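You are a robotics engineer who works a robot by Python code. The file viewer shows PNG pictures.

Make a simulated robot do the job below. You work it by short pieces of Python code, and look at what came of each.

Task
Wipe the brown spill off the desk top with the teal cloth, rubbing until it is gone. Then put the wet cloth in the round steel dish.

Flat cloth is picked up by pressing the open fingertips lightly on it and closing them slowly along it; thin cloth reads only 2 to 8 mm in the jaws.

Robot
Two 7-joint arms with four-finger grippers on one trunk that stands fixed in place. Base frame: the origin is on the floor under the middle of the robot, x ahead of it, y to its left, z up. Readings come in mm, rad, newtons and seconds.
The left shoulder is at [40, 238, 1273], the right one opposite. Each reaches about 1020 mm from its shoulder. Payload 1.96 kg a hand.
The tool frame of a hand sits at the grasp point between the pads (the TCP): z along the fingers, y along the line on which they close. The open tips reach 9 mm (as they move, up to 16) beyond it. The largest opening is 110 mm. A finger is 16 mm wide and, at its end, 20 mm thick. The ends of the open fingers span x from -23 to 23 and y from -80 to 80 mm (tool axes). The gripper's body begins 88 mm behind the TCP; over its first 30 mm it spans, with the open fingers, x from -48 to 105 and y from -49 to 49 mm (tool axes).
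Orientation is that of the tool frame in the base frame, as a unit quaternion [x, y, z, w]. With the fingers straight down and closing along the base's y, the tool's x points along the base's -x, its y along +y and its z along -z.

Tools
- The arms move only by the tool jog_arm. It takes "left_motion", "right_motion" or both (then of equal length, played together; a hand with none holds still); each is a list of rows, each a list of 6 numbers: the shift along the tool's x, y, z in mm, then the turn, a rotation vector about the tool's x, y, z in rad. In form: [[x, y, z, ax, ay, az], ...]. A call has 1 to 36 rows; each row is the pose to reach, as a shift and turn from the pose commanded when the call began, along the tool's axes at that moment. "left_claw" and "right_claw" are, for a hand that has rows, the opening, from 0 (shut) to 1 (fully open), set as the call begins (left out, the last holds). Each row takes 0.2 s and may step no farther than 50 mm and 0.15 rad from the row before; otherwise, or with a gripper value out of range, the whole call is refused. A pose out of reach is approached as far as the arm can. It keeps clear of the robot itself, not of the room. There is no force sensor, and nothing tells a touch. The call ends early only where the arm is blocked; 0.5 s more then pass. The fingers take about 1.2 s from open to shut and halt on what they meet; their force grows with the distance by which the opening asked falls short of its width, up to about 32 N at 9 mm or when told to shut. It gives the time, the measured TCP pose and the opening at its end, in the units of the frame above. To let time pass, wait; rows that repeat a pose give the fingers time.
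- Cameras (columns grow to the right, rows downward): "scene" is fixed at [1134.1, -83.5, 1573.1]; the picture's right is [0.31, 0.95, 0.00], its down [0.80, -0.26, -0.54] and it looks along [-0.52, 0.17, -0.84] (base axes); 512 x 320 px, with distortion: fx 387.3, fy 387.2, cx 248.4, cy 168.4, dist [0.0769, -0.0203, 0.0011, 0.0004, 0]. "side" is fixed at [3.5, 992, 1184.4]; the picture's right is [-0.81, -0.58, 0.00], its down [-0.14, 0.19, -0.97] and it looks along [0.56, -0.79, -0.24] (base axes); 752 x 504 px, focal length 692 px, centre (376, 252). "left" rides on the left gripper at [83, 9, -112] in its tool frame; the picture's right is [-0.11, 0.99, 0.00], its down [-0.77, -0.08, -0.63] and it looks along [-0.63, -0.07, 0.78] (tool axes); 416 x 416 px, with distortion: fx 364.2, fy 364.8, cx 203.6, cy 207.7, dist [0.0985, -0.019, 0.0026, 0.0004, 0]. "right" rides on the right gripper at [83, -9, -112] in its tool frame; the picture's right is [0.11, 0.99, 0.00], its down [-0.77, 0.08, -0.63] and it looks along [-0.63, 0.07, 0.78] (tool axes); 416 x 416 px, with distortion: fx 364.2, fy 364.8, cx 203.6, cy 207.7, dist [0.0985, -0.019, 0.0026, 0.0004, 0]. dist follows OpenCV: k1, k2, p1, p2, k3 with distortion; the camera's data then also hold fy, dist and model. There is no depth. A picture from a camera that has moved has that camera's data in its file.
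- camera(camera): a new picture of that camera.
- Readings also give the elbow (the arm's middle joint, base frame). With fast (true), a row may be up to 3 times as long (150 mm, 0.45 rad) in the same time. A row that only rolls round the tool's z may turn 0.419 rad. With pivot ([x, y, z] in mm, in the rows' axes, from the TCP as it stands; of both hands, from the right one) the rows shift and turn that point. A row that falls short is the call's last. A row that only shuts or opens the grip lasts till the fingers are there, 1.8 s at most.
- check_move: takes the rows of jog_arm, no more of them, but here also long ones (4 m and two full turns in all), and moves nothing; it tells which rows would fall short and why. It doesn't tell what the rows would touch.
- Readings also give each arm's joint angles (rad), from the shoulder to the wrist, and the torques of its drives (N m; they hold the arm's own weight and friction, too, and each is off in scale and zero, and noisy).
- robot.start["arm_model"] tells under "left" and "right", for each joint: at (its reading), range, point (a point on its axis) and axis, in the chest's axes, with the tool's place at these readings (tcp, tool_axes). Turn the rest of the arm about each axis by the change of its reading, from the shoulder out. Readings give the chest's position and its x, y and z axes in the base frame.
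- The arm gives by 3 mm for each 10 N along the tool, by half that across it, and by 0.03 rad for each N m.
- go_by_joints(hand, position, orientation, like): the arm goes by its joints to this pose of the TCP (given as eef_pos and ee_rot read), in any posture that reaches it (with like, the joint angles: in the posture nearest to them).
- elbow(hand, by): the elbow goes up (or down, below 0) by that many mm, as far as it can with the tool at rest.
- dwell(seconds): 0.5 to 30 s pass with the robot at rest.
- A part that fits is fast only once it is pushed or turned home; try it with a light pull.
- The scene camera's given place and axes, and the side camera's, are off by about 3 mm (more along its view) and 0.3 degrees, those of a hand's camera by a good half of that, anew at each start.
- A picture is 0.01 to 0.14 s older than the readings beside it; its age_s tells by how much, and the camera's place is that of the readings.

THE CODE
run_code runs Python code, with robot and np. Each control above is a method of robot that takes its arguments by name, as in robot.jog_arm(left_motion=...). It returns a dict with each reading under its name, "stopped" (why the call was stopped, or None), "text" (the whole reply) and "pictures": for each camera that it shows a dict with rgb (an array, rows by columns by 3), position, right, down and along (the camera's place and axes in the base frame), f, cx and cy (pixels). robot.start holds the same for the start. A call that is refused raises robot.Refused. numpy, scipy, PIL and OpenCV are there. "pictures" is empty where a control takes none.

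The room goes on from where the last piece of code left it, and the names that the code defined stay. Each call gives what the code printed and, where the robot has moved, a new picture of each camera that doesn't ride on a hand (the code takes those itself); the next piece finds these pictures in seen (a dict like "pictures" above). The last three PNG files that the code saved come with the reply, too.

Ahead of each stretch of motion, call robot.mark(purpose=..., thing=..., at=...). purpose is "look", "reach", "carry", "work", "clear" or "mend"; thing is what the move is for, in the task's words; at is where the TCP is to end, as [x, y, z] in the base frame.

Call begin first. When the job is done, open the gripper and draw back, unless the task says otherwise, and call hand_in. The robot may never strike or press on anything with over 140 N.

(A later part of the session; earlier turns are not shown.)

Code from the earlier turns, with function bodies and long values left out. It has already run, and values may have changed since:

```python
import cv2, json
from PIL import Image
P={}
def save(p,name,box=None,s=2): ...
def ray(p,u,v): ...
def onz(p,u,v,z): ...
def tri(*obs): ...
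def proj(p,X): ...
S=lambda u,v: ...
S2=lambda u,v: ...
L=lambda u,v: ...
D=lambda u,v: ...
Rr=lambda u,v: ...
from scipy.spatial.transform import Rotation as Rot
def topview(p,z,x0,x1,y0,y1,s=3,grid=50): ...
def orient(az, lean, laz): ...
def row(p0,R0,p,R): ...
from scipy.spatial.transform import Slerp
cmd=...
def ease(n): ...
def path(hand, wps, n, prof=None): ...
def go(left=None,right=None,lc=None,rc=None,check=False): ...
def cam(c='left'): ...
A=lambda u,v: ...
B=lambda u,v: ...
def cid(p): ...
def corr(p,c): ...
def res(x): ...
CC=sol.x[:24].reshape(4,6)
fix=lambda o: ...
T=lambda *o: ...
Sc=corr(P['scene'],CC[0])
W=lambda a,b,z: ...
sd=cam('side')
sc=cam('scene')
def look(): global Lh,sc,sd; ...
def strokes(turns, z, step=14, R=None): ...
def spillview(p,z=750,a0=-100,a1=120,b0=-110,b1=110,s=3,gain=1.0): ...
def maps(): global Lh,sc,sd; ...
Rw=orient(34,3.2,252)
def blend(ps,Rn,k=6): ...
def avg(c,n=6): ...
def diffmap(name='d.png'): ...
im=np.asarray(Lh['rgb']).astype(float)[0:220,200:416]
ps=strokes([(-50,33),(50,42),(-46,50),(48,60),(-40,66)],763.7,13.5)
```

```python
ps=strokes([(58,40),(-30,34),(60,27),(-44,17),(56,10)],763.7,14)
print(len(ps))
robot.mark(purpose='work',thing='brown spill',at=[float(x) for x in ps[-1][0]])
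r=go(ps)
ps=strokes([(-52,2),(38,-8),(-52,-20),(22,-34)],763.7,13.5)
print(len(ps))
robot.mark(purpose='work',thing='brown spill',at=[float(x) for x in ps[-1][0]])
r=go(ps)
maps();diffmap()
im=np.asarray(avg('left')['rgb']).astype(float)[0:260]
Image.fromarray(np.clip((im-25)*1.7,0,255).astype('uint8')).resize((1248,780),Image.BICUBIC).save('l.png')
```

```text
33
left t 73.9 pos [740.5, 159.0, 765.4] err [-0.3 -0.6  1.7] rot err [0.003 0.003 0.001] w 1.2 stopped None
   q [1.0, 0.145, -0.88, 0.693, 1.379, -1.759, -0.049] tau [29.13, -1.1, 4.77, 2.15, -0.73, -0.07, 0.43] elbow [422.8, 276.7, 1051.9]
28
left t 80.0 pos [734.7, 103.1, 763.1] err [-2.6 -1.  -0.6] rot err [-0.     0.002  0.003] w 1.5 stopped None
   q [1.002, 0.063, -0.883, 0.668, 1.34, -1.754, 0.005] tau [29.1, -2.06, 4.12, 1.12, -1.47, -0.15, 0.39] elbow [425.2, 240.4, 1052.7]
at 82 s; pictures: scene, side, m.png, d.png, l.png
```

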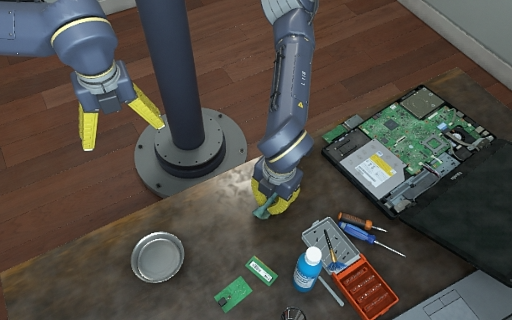

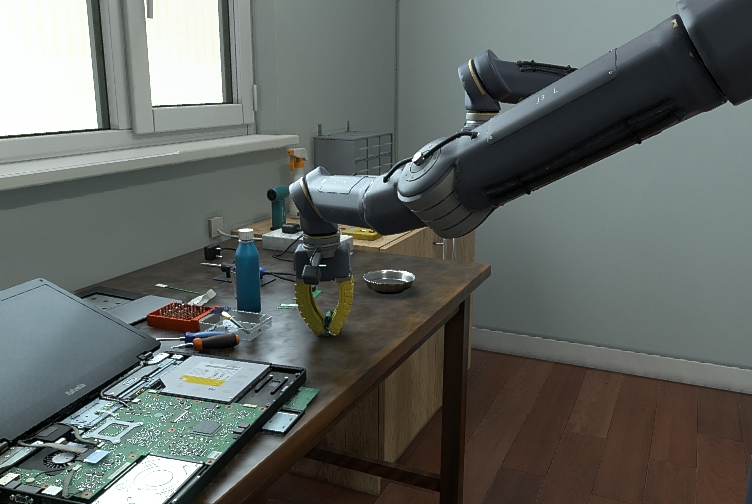

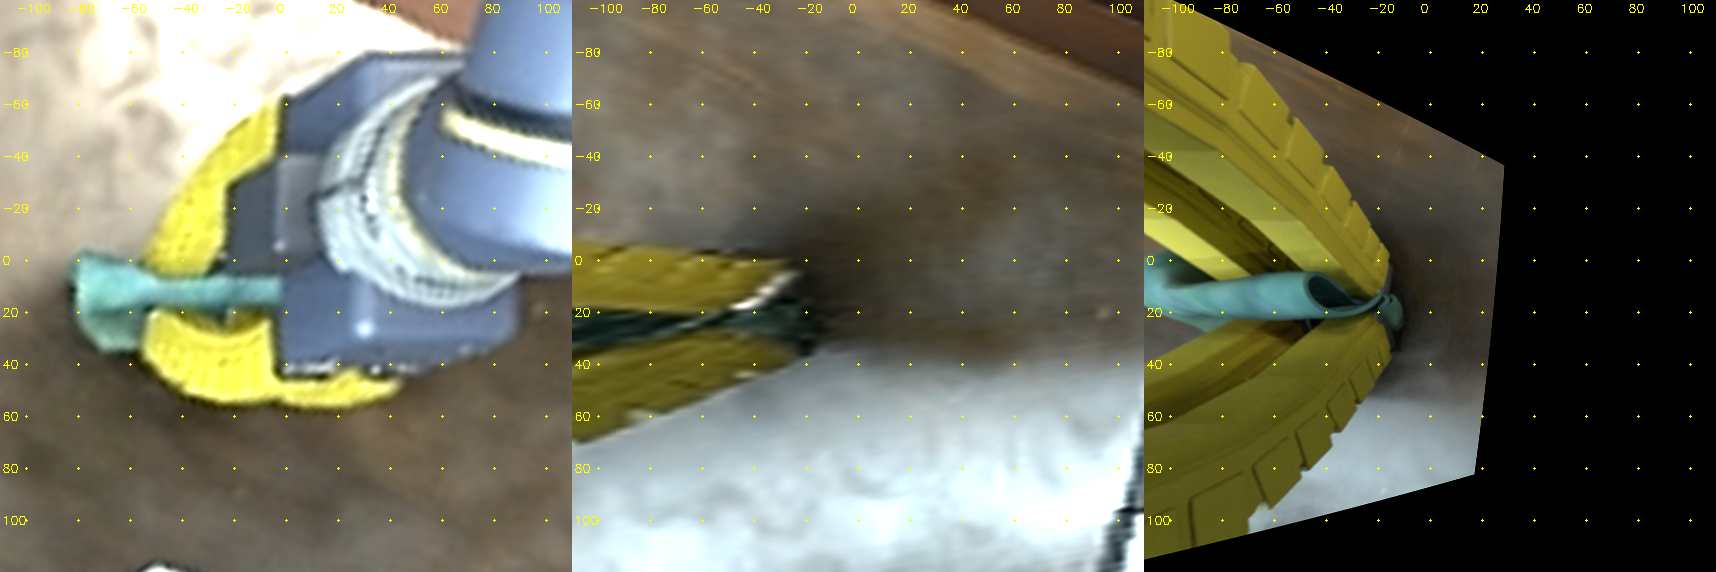

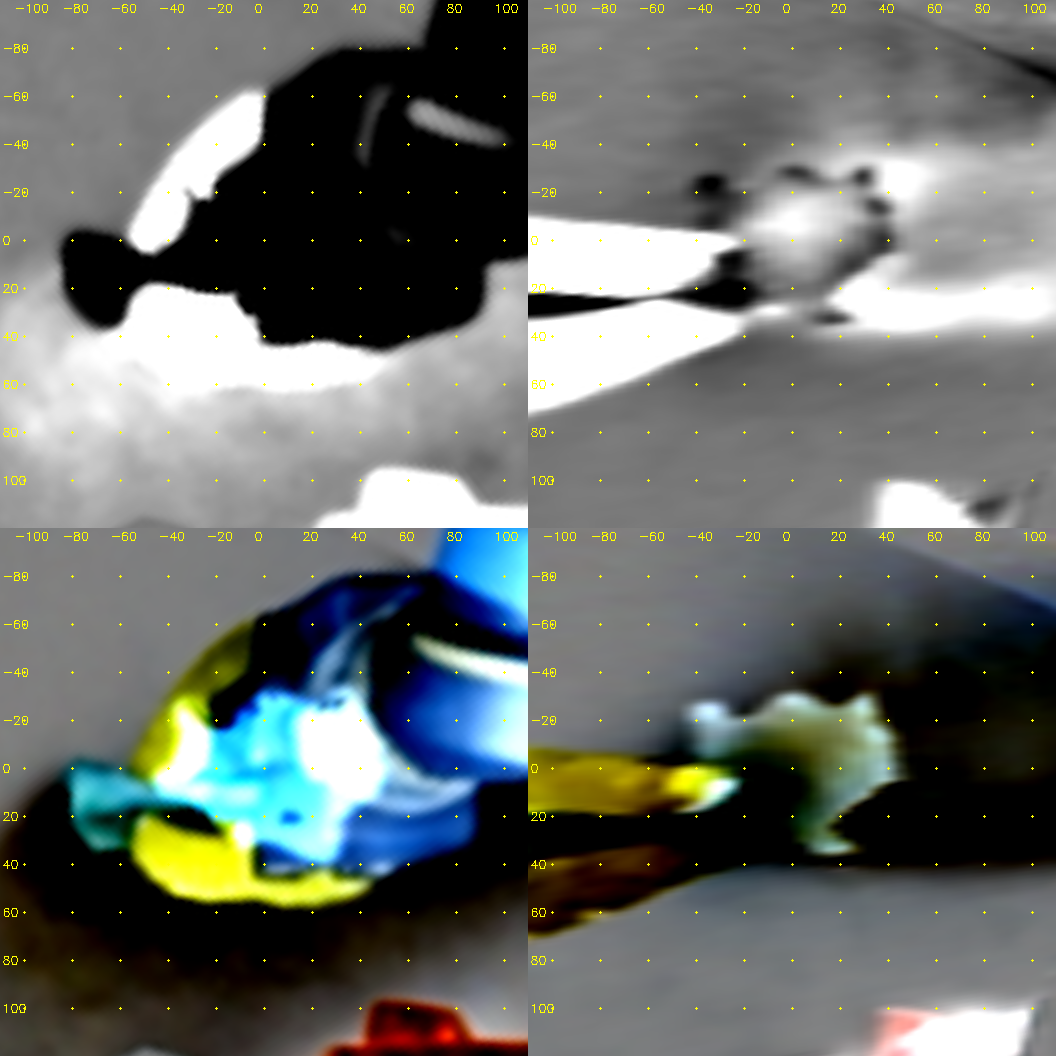

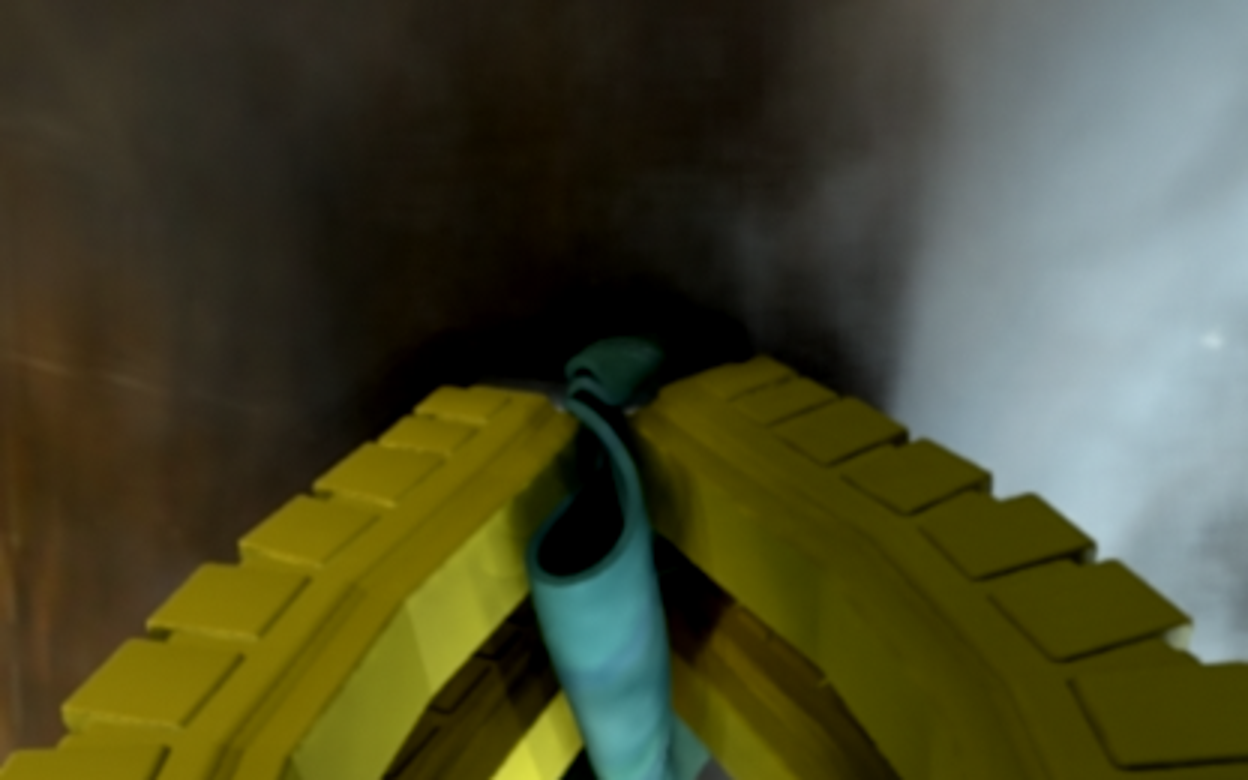

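```python
Rc_=corr(P['right'],CC[3])
Image.fromarray(np.hstack([topview(Sc,775,720,870,-250,-100,4,grid=10),topview(Rc_,775,720,870,-250,-100,4,grid=10)])).save('t1.png')
sdd=corr(P['side'],CC[1]);im=Image.fromarray(np.asarray(P['side']['rgb']).astype('uint8')).crop((350,255,430,305)).resize((960,600),Image.BICUBIC);im=np.array(im)
th=np.linspace(0,2*np.pi,60)
for z,rad in((775,56),(750,45)):
    uv=proj(sdd,np.c_[793+rad*np.cos(th),-173+rad*np.sin(th),np.full(60,z)])
    for u,v in uv: cv2.circle(im,(int((u+.5-350)*12),int((v+.5-255)*12)),2,(255,0,0),-1)
Image.fromarray(im).save('sd.png')
dish=np.array([793,-173.]);hd=-29;dv=np.array([np.cos(np.radians(hd)),np.sin(np.radians(hd))])
for lean in(26,30,34,38):
    Rd=orient(hd+90,lean,hd)
    ps=path('left',[([735,70,815],orient(40,8,-40)),([755,-60,845],orient(54,lean*.75,hd)),(np.r_[dish-18*dv,825],Rd)],16)+[(np.r_[dish-18*dv,790],Rd)]
    pr,Rr0=cmd['right']
    pR=path('right',[([510,-380,985],Rr0)],11);pR+=[pR[-1]]*6
    print(lean,go(ps,pR,check=True))
```

```text
26 every row is in reach
30 every row is in reach
34 every row is in reach
38 every row is in reach
at 84 s; pictures: scene, side, t1.png, sd.png
```

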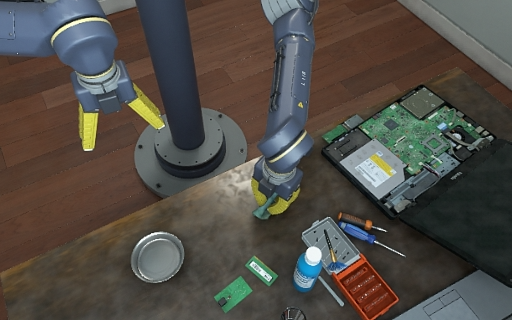

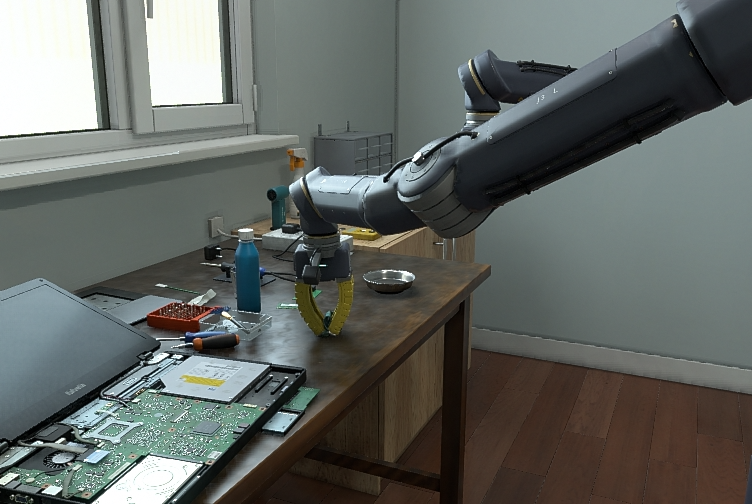

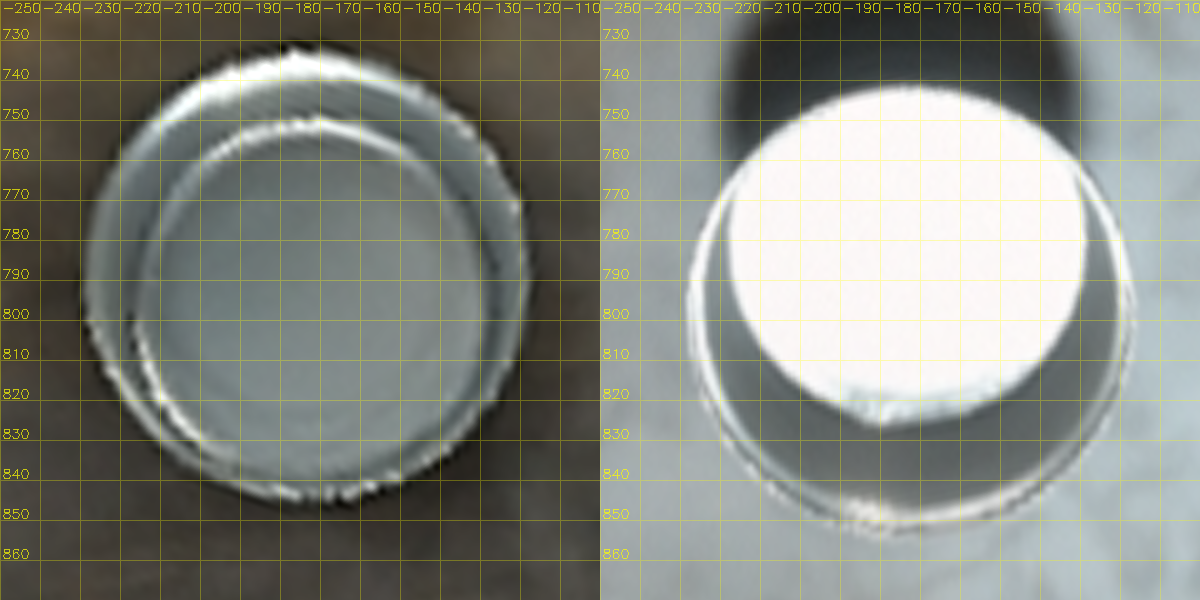

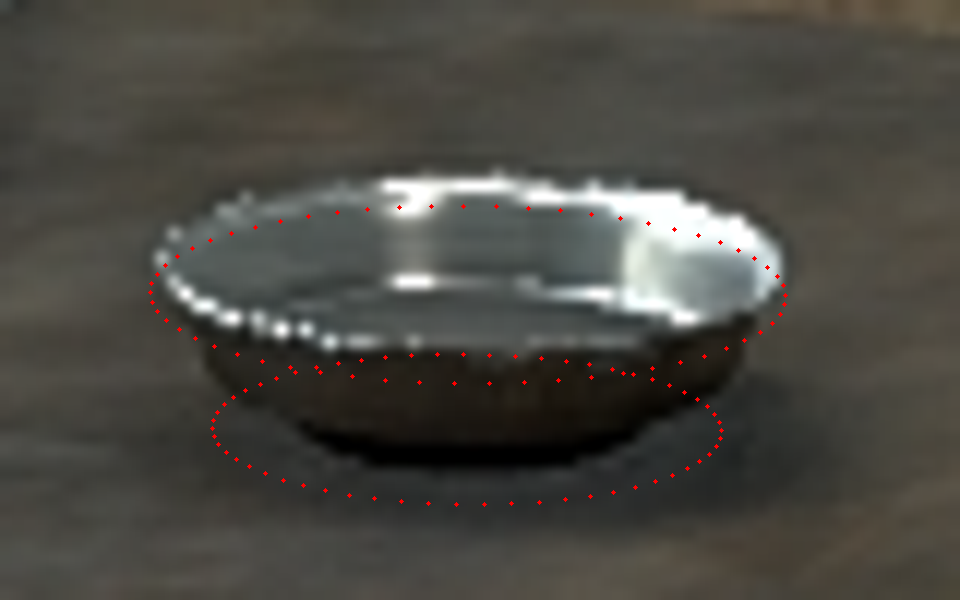

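```python
dish=np.array([791,-173.]);Rd=orient(hd+90,30,hd)
hov=np.r_[dish-24*dv,840]
ps=path('left',[([734,92,792],orient(35,4,-70)),([738,30,832],orient(43,12,-38)),([755,-75,852],orient(54,23,hd)),(hov,Rd)],17)
pr,Rr0=cmd['right']
pR=path('right',[([520,-370,985],Rr0)],11);pR+=[pR[-1]]*6
print(go(ps,pR,check=True))
robot.mark(purpose='carry',thing='wet cloth',at=[float(x) for x in hov])
r=go(ps,pR)
maps();diffmap();save(Lh,'l.png',s=2)
```

```text
every row is in reach
left t 90.6 pos [769.1, -160.9, 838.5] err [-0.9  0.5 -1.5] rot err [ 0.002 -0.001 -0.002] w 0.3 stopped None
   q [0.993, -0.213, -0.939, 0.759, 0.859, -1.276, 0.651] tau [30.64, -12.66, 5.42, 4.17, -0.61, 0.32, 0.38] elbow [407.3, 120.6, 1056.9]
right t 90.6 pos [517.8, -370.7, 985.1] err [-2.2 -0.7  0.1] rot err [0. 0. 0.] w 109.7 stopped None
   q [1.189, 1.059, -1.227, 1.958, 2.075, -2.019, 1.445] tau [21.91, 8.44, 13.26, 0.51, 0.11, -0.3, 0.28] elbow [271.5, -610.5, 1192.9]
at 92 s; pictures: scene, side, m.png, d.png, l.png
```

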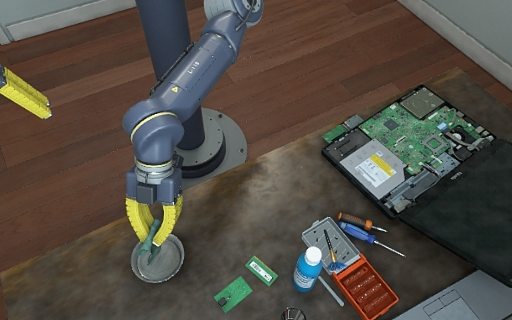

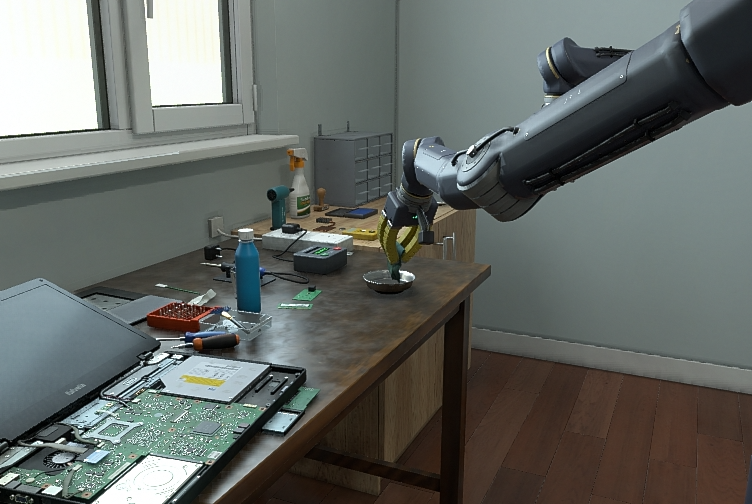

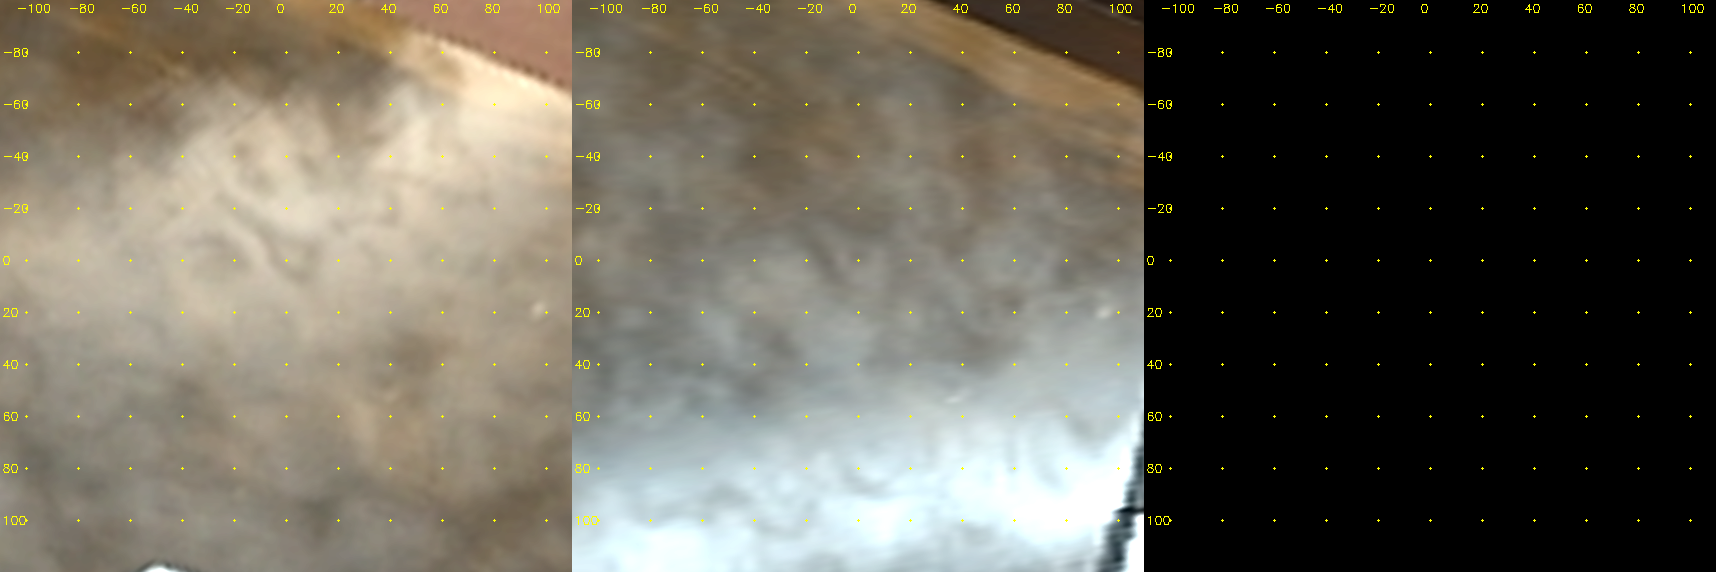

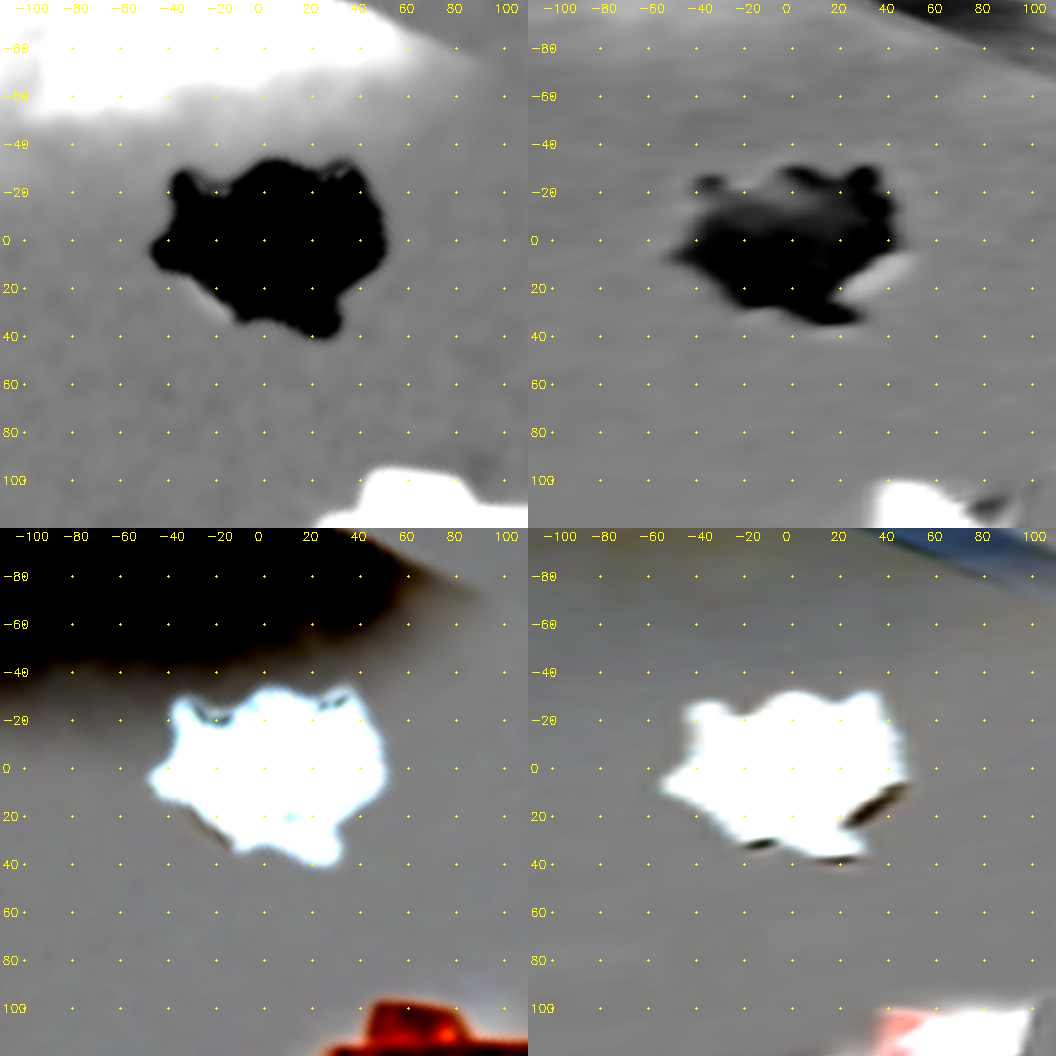

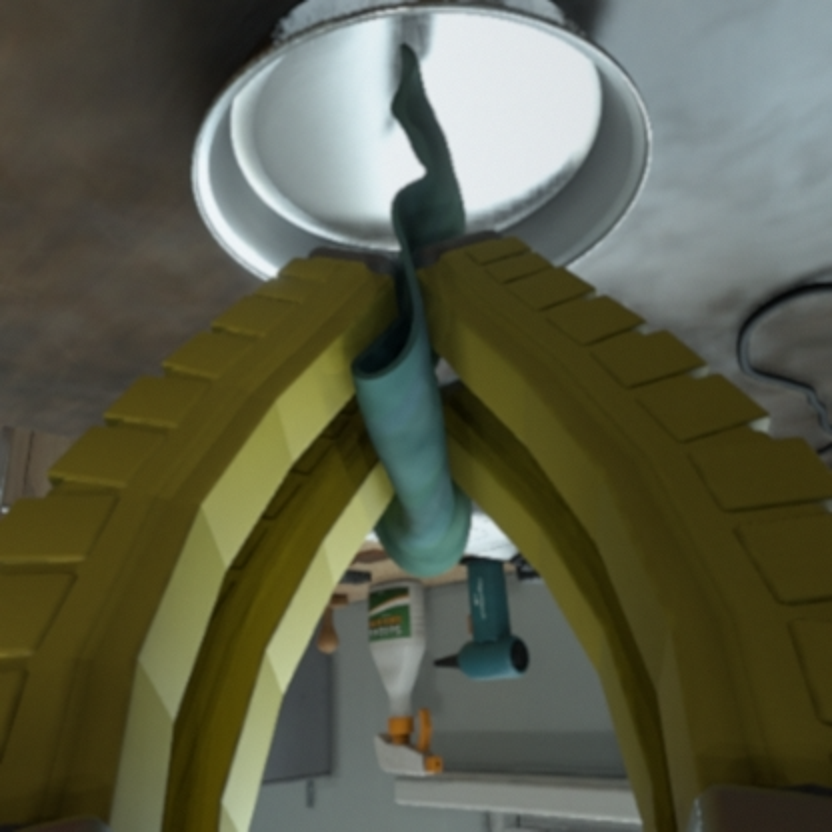

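```python
sca=avg('scene',10);sda=avg('side',10);out=[]
for a,k in((sca,0),(sda,1)):
    I=cv2.GaussianBlur(a['rgb'].astype('float32'),(0,0),.7)+2
    ch=np.log(I[...,0]/I[...,2]);uv=proj(corr(a,CC[k]),W(0,0,750))[0].astype(int);m=np.median(ch[uv[1]-6:uv[1]+6,uv[0]-15:uv[0]+15])
    q=dict(a);q['rgb']=np.repeat(np.clip(128+(ch-m)*700,0,255)[...,None],3,2)
    out.append(np.vstack([spillview(corr(a,CC[k]),s=2.4,gain=1.6),spillview(corr(q,CC[k]),s=2.4)]))
Image.fromarray(np.hstack(out)).save('d.png')
save(sda,'sd.png',(345,215,445,305),10);save(sca,'s.png',(115,195,205,295),9)
```

```text
at 95 s; pictures: d.png, sd.png, s.png
```

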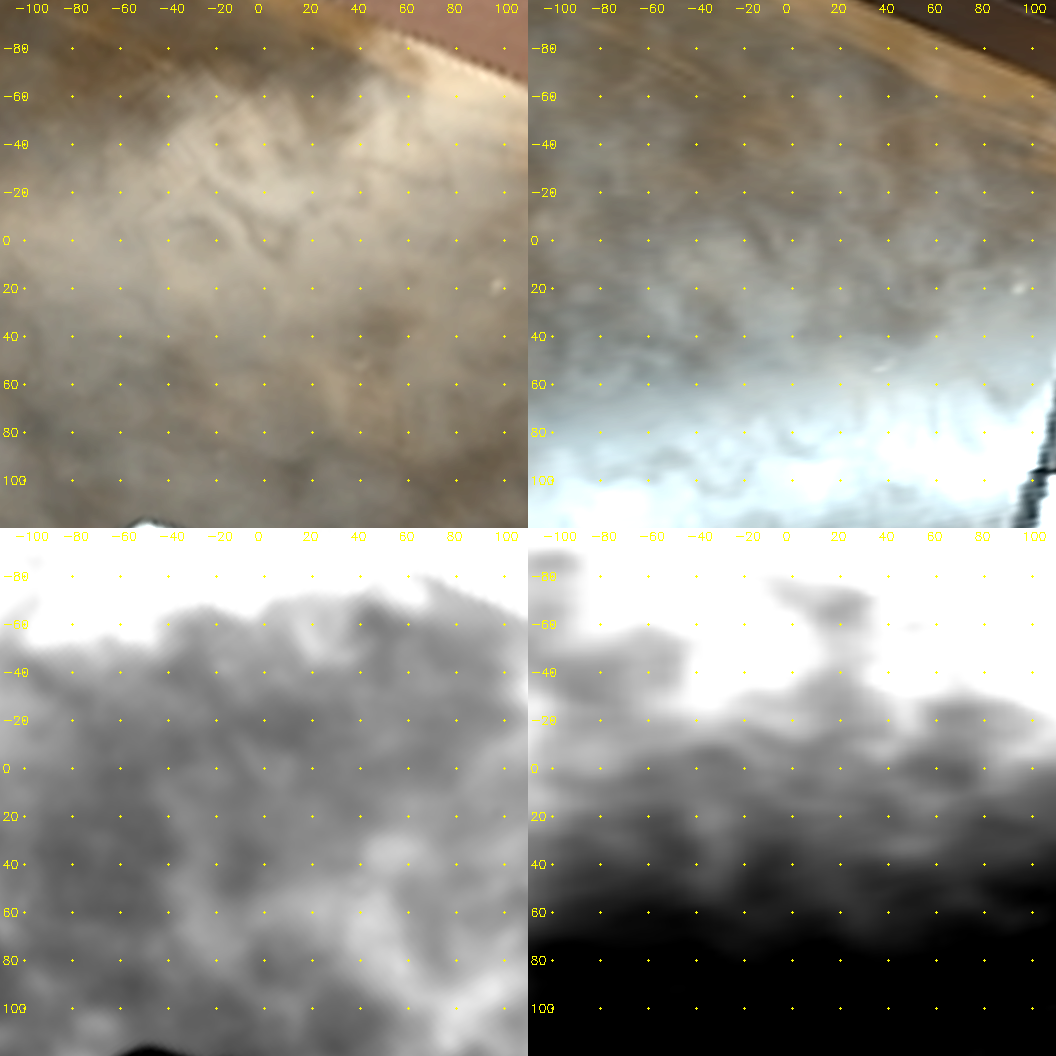

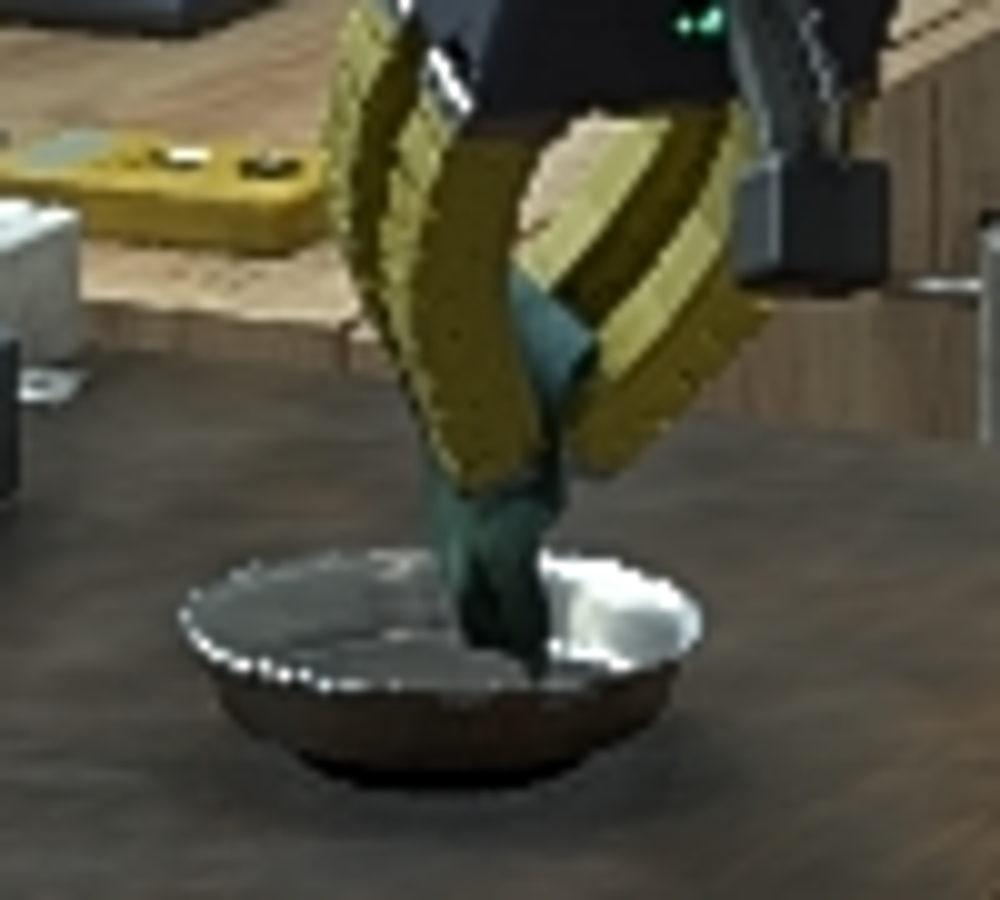

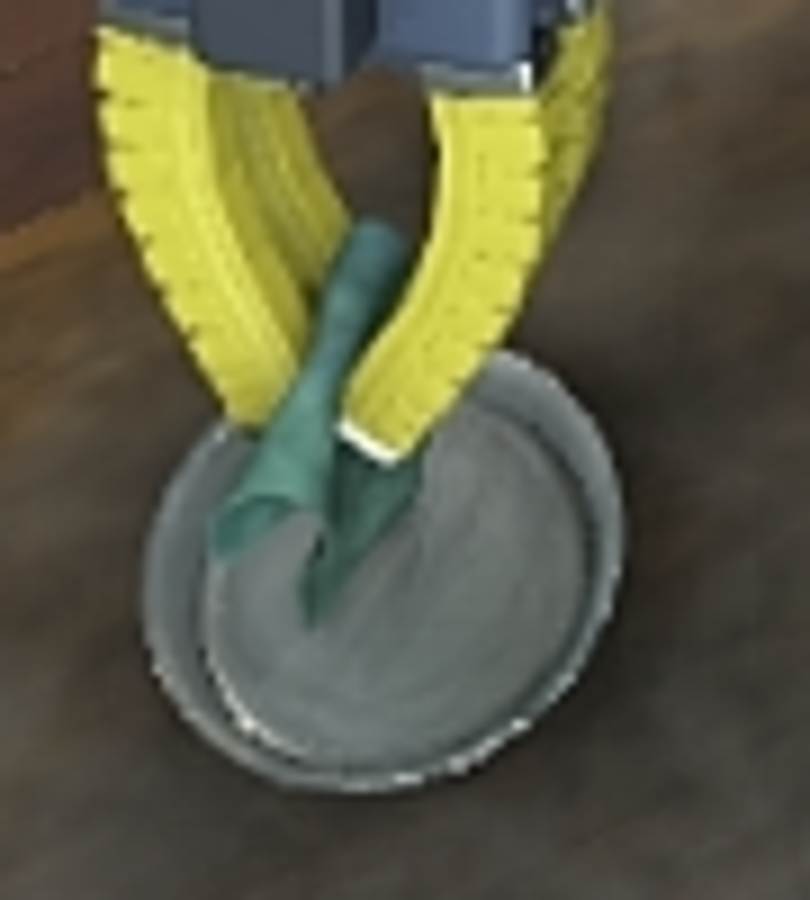

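```python
pm=np.array(r['left_eef_pos']);nv=np.array([-dv[1],dv[0],0]);Lc=corr(Lh,CC[2]);Scc=corr(sca,CC[0]);Sdc=corr(sda,CC[1])
def rel(X): X=np.asarray(X);return np.array([(X[:2]-dish)@dv,(X[:2]-dish)@nv[:2],X[2]]).round(1)
def inplane(p,u,v,off=0):
    o,d=ray(p,u,v);return rel(o+d*((pm-o)@nv+off)/(d@nv))
print('tcp',rel(pm))
print('low tip',rel(tri((Lc,202,22),(Sdc,345+53.5-.5,215+67.8-.5))[0]))
for n,(u,v) in dict(tail=(222,555),tailtop=(240,500),flap=(312,628),top=(375,222)).items(): print(n,[inplane(Scc,115+u/9-.5,195+v/9-.5,o) for o in (0,8)])
for n,(u,v) in dict(low=(535,678),l2=(465,640),l3=(430,520)).items(): print(n,[inplane(Sdc,345+u/10-.5,215+v/10-.5,o) for o in (0,8)])
im=np.array(Image.fromarray(np.asarray(Lh['rgb']).astype('uint8')).resize((832,832),Image.BICUBIC))
for z,rad in((781,55),(764,45)):
    for u,v in proj(Lc,np.c_[dish[0]+rad*np.cos(th),dish[1]+rad*np.sin(th),np.full(60,z)]): cv2.circle(im,(int(u*2+1),int(v*2+1)),2,(255,0,0),-1)
Image.fromarray(im[:420]).save('l.png')
```

```text
tcp [-25.   -0.  838.5]
low tip [-44.9   2.4 779.7]
tail [array([ 39.4,  -0. , 882.8]), array([ 46.3,   8. , 905.2])]
tailtop [array([ 28.1,  -0. , 884. ]), array([ 35.4,   8. , 906.5])]
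flap [array([ 29.8,  -0. , 812.1]), array([ 37. ,   8. , 836.9])]
top [array([-44.7,  -0. , 864.2]), array([-35. ,   8. , 887.3])]
low [array([-39.7,  -0. , 778.1]), array([-54.9,   8. , 783.2])]
l2 [array([ -7.8,  -0. , 777.9]), array([-23.4,   8. , 783. ])]
l3 [array([  9. ,  -0. , 799.9]), array([ -6.9,   8. , 804.8])]
at 95 s; pictures: l.png
```

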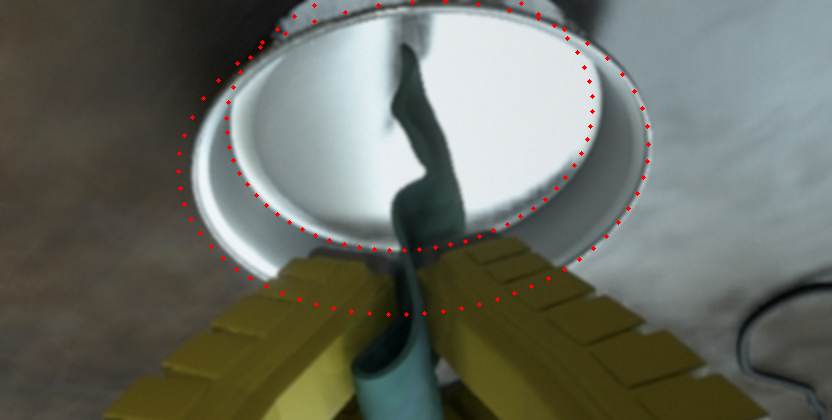

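```python
dish=np.array([792,-171.])
tgt=np.r_[dish-15*dv,799]
ps=path('left',[(np.r_[dish-16*dv,822],Rd),(tgt,Rd)],7)
print(go(ps,check=True))
robot.mark(purpose='carry',thing='wet cloth',at=[float(x) for x in tgt])
r=go(ps)
def dl():
    global Lh,sd,sc
    Lh=cam();sd=cam('side');sc=cam('scene')
    save(Lh,'l.png',s=2);save(sd,'sd.png',(345,215,445,305),8);save(sc,'s.png',(115,195,205,295),8)
dl()
```

```text
every row is in reach
left t 98.9 pos [777.9, -165.3, 798.3] err [-1.  -1.6 -0.7] rot err [ 0.004 -0.002 -0.001] w 0.0 stopped None
   q [1.018, -0.29, -0.949, 0.501, 0.831, -1.065, 0.503] tau [30.07, -12.25, 3.93, 3.78, -0.57, 0.18, 0.38] elbow [404.7, 86.4, 1072.6]
at 99 s; pictures: scene, side, l.png, sd.png, s.png
```

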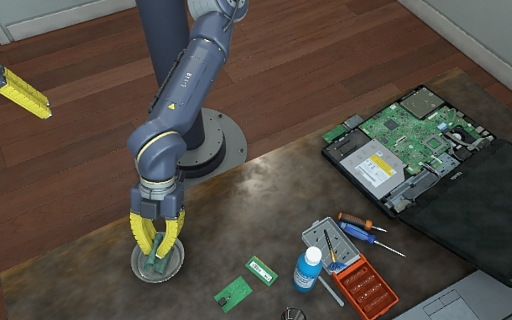

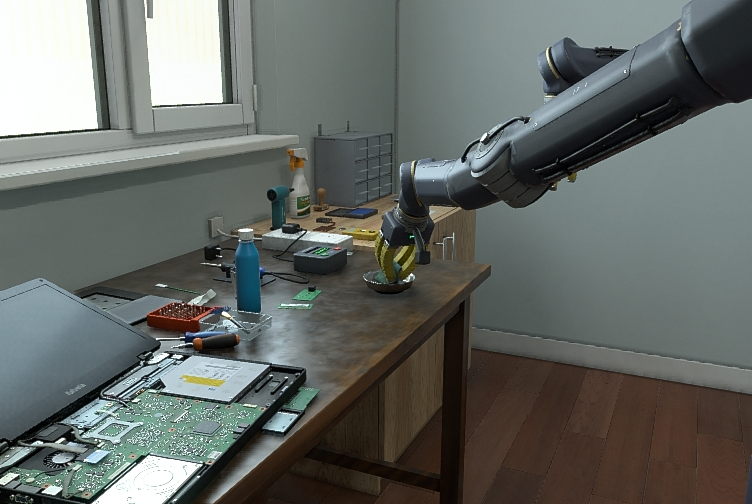

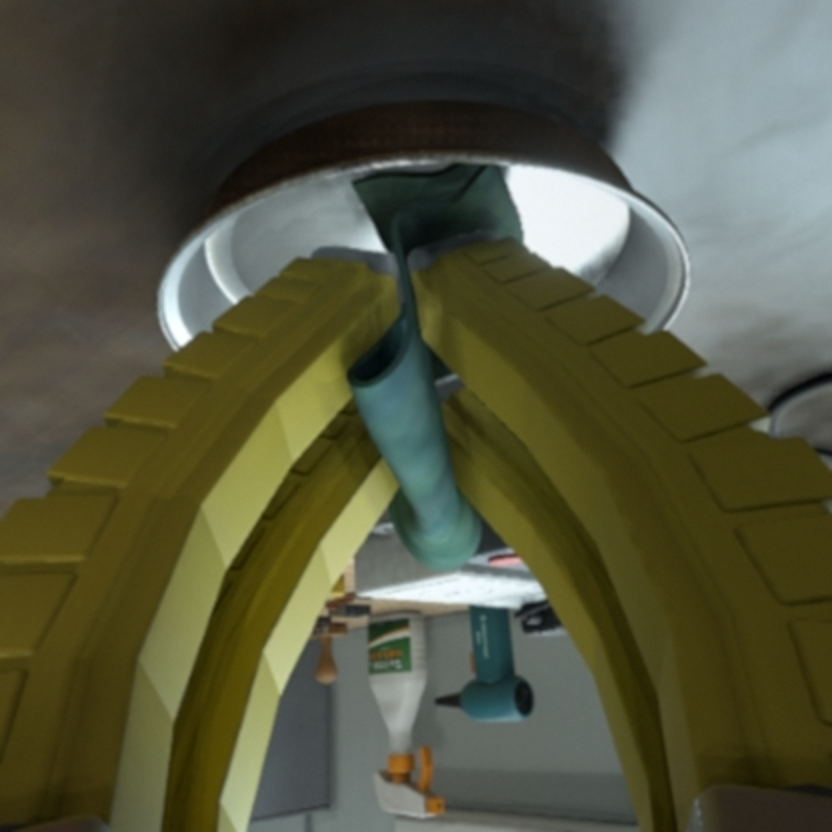

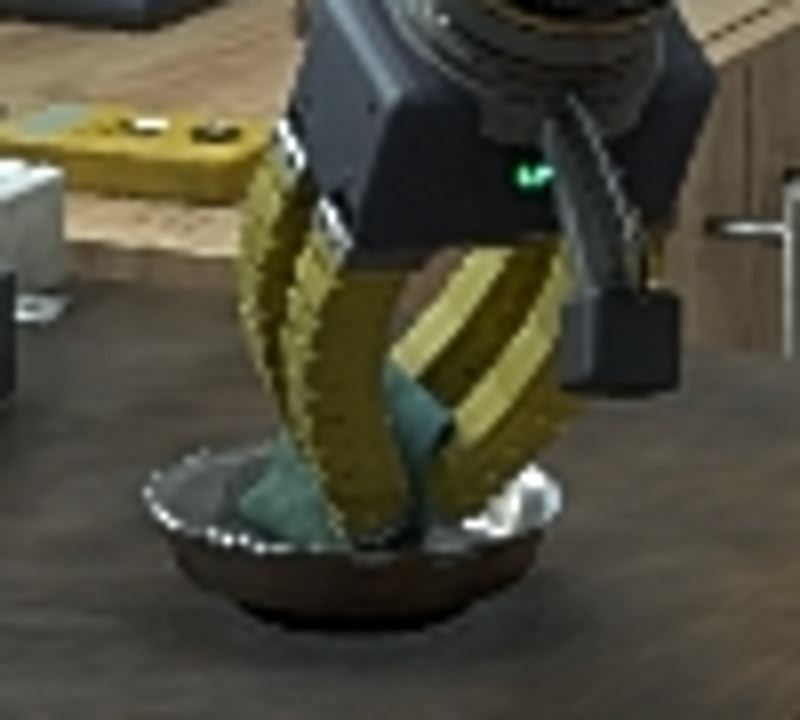

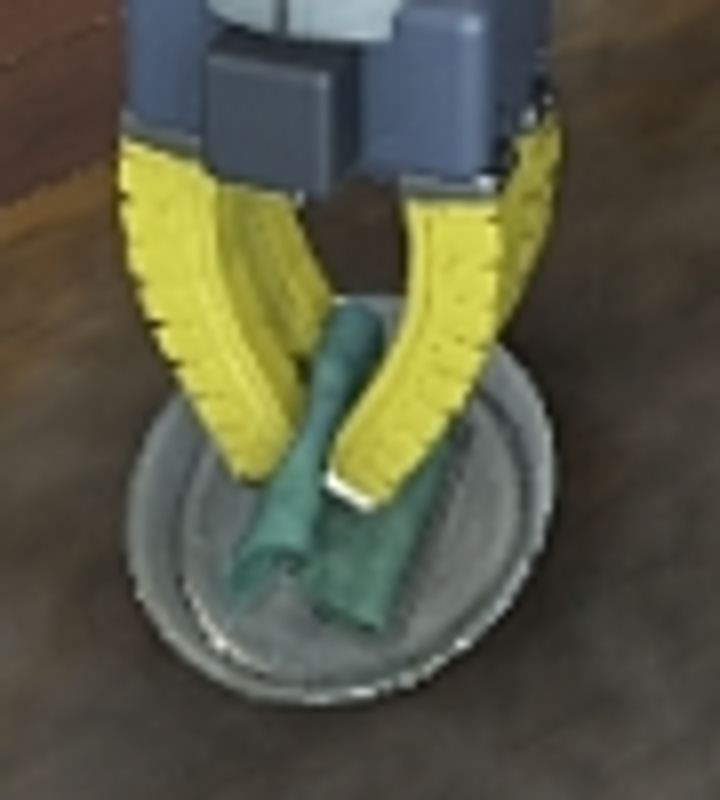

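```python
pc=cmd['left'][0].copy()
t2=pc+[0,0,6]
robot.mark(purpose='clear',thing='wet cloth',at=[float(x) for x in t2])
r=go([(pc,Rd)]*3+path('left',[(t2,Rd)],2),lc=0.36)
dl()
```

```text
left t 100.9 pos [777.9, -164.0, 802.9] err [-1.  -0.3 -2.1] rot err [ 0.004 -0.002 -0.001] w 41.1 stopped None
   q [1.014, -0.279, -0.946, 0.534, 0.833, -1.091, 0.522] tau [30.74, -14.32, 5.12, 3.1, -0.5, 0.17, 0.33] elbow [400.9, 90.2, 1069.4]
at 101 s; pictures: scene, side, l.png, sd.png, s.png
```

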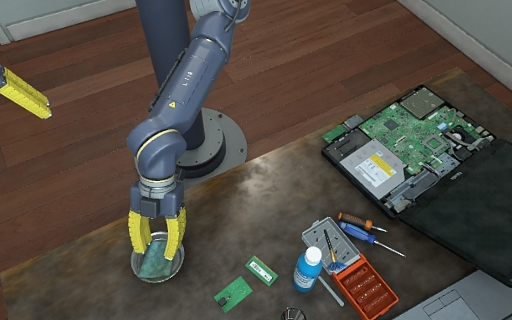

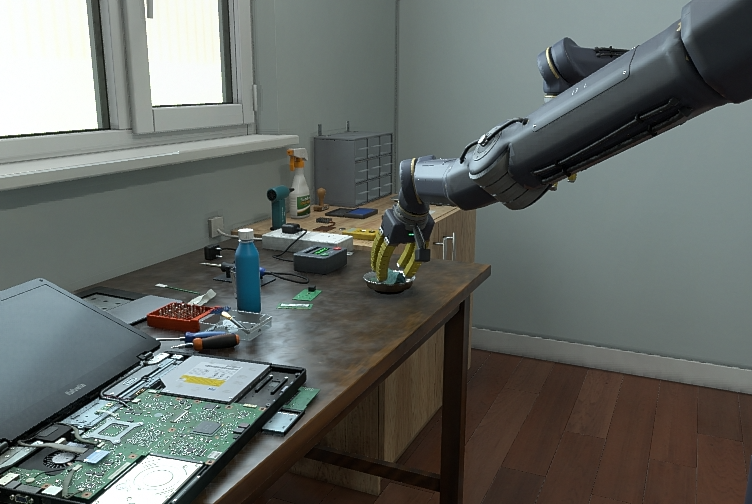

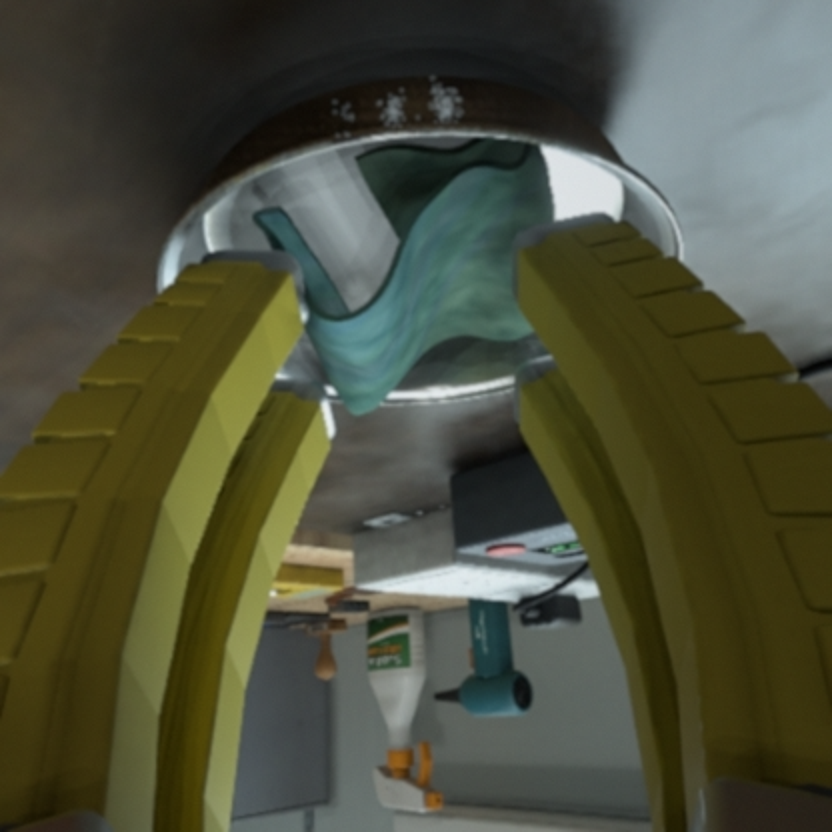

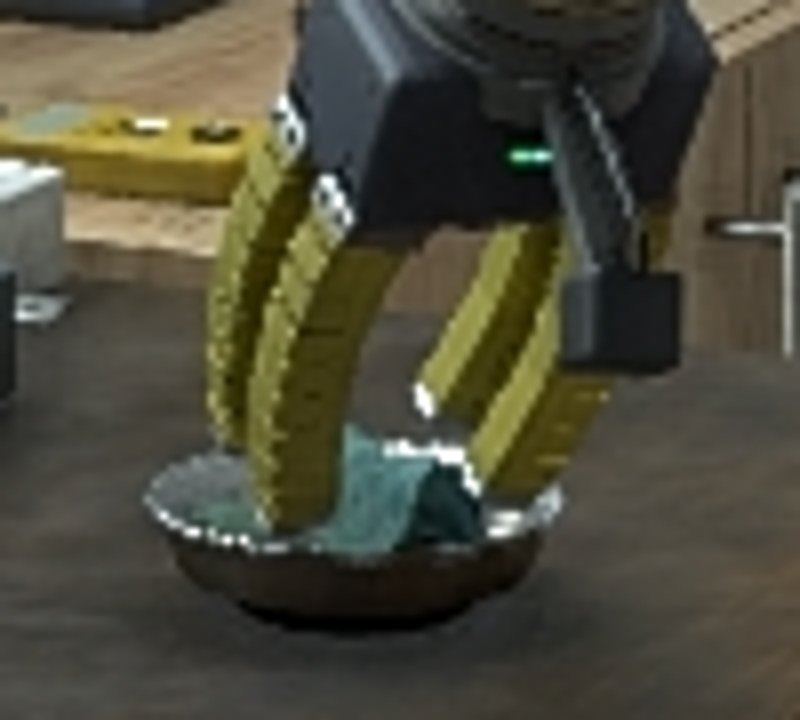

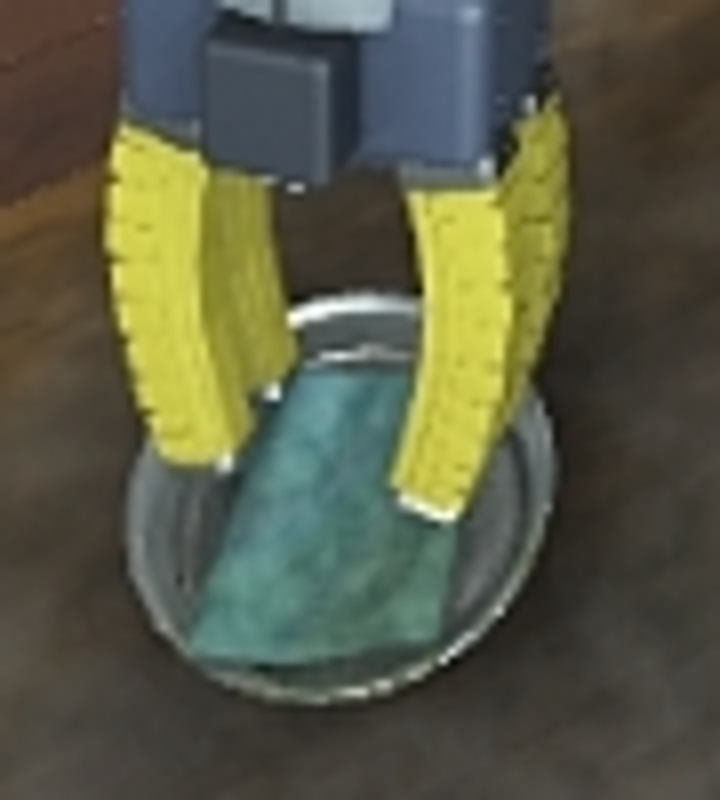

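```python
pc=cmd['left'][0].copy()
end=np.array([660,-60,950.])
robot.mark(purpose='clear',thing='wet cloth',at=[float(x) for x in end])
r=go(path('left',[(pc+np.r_[-8*dv,32],Rd)],3))
r=go(path('left',[(pc+np.r_[-45*dv,95],orient(hd+92,24,hd)),(end,orient(hd+100,10,hd))],9),lc=1.0)
dl();diffmap()
sc=cam('scene');save(sc,'s.png',(110,130,420,320),4);save(cam('side'),'sd.png',(140,220,450,400),4)
```

```text
left t 101.7 pos [770.2, -158.9, 836.0] err [-1.7  0.9 -1. ] rot err [ 0.004 -0.002 -0.001] w 41.1 stopped None
   q [0.988, -0.218, -0.925, 0.745, 0.845, -1.264, 0.634] tau [29.85, -13.76, 5.9, 3.47, -0.39, 0.13, 0.31] elbow [407.9, 114.7, 1056.1]
left t 104.0 pos [659.5, -59.2, 948.1] err [-0.5  0.8 -1.9] rot err [-0.002 -0.002 -0.003] w 109.6 stopped None
   q [0.955, -0.04, -0.787, 1.363, 1.536, -2.414, 1.47] tau [29.48, -10.9, 7.29, 3.1, -0.26, -0.28, 0.36] elbow [413.1, 197.2, 1037.5]
at 104 s; pictures: scene, side, d.png, s.png, sd.png
```

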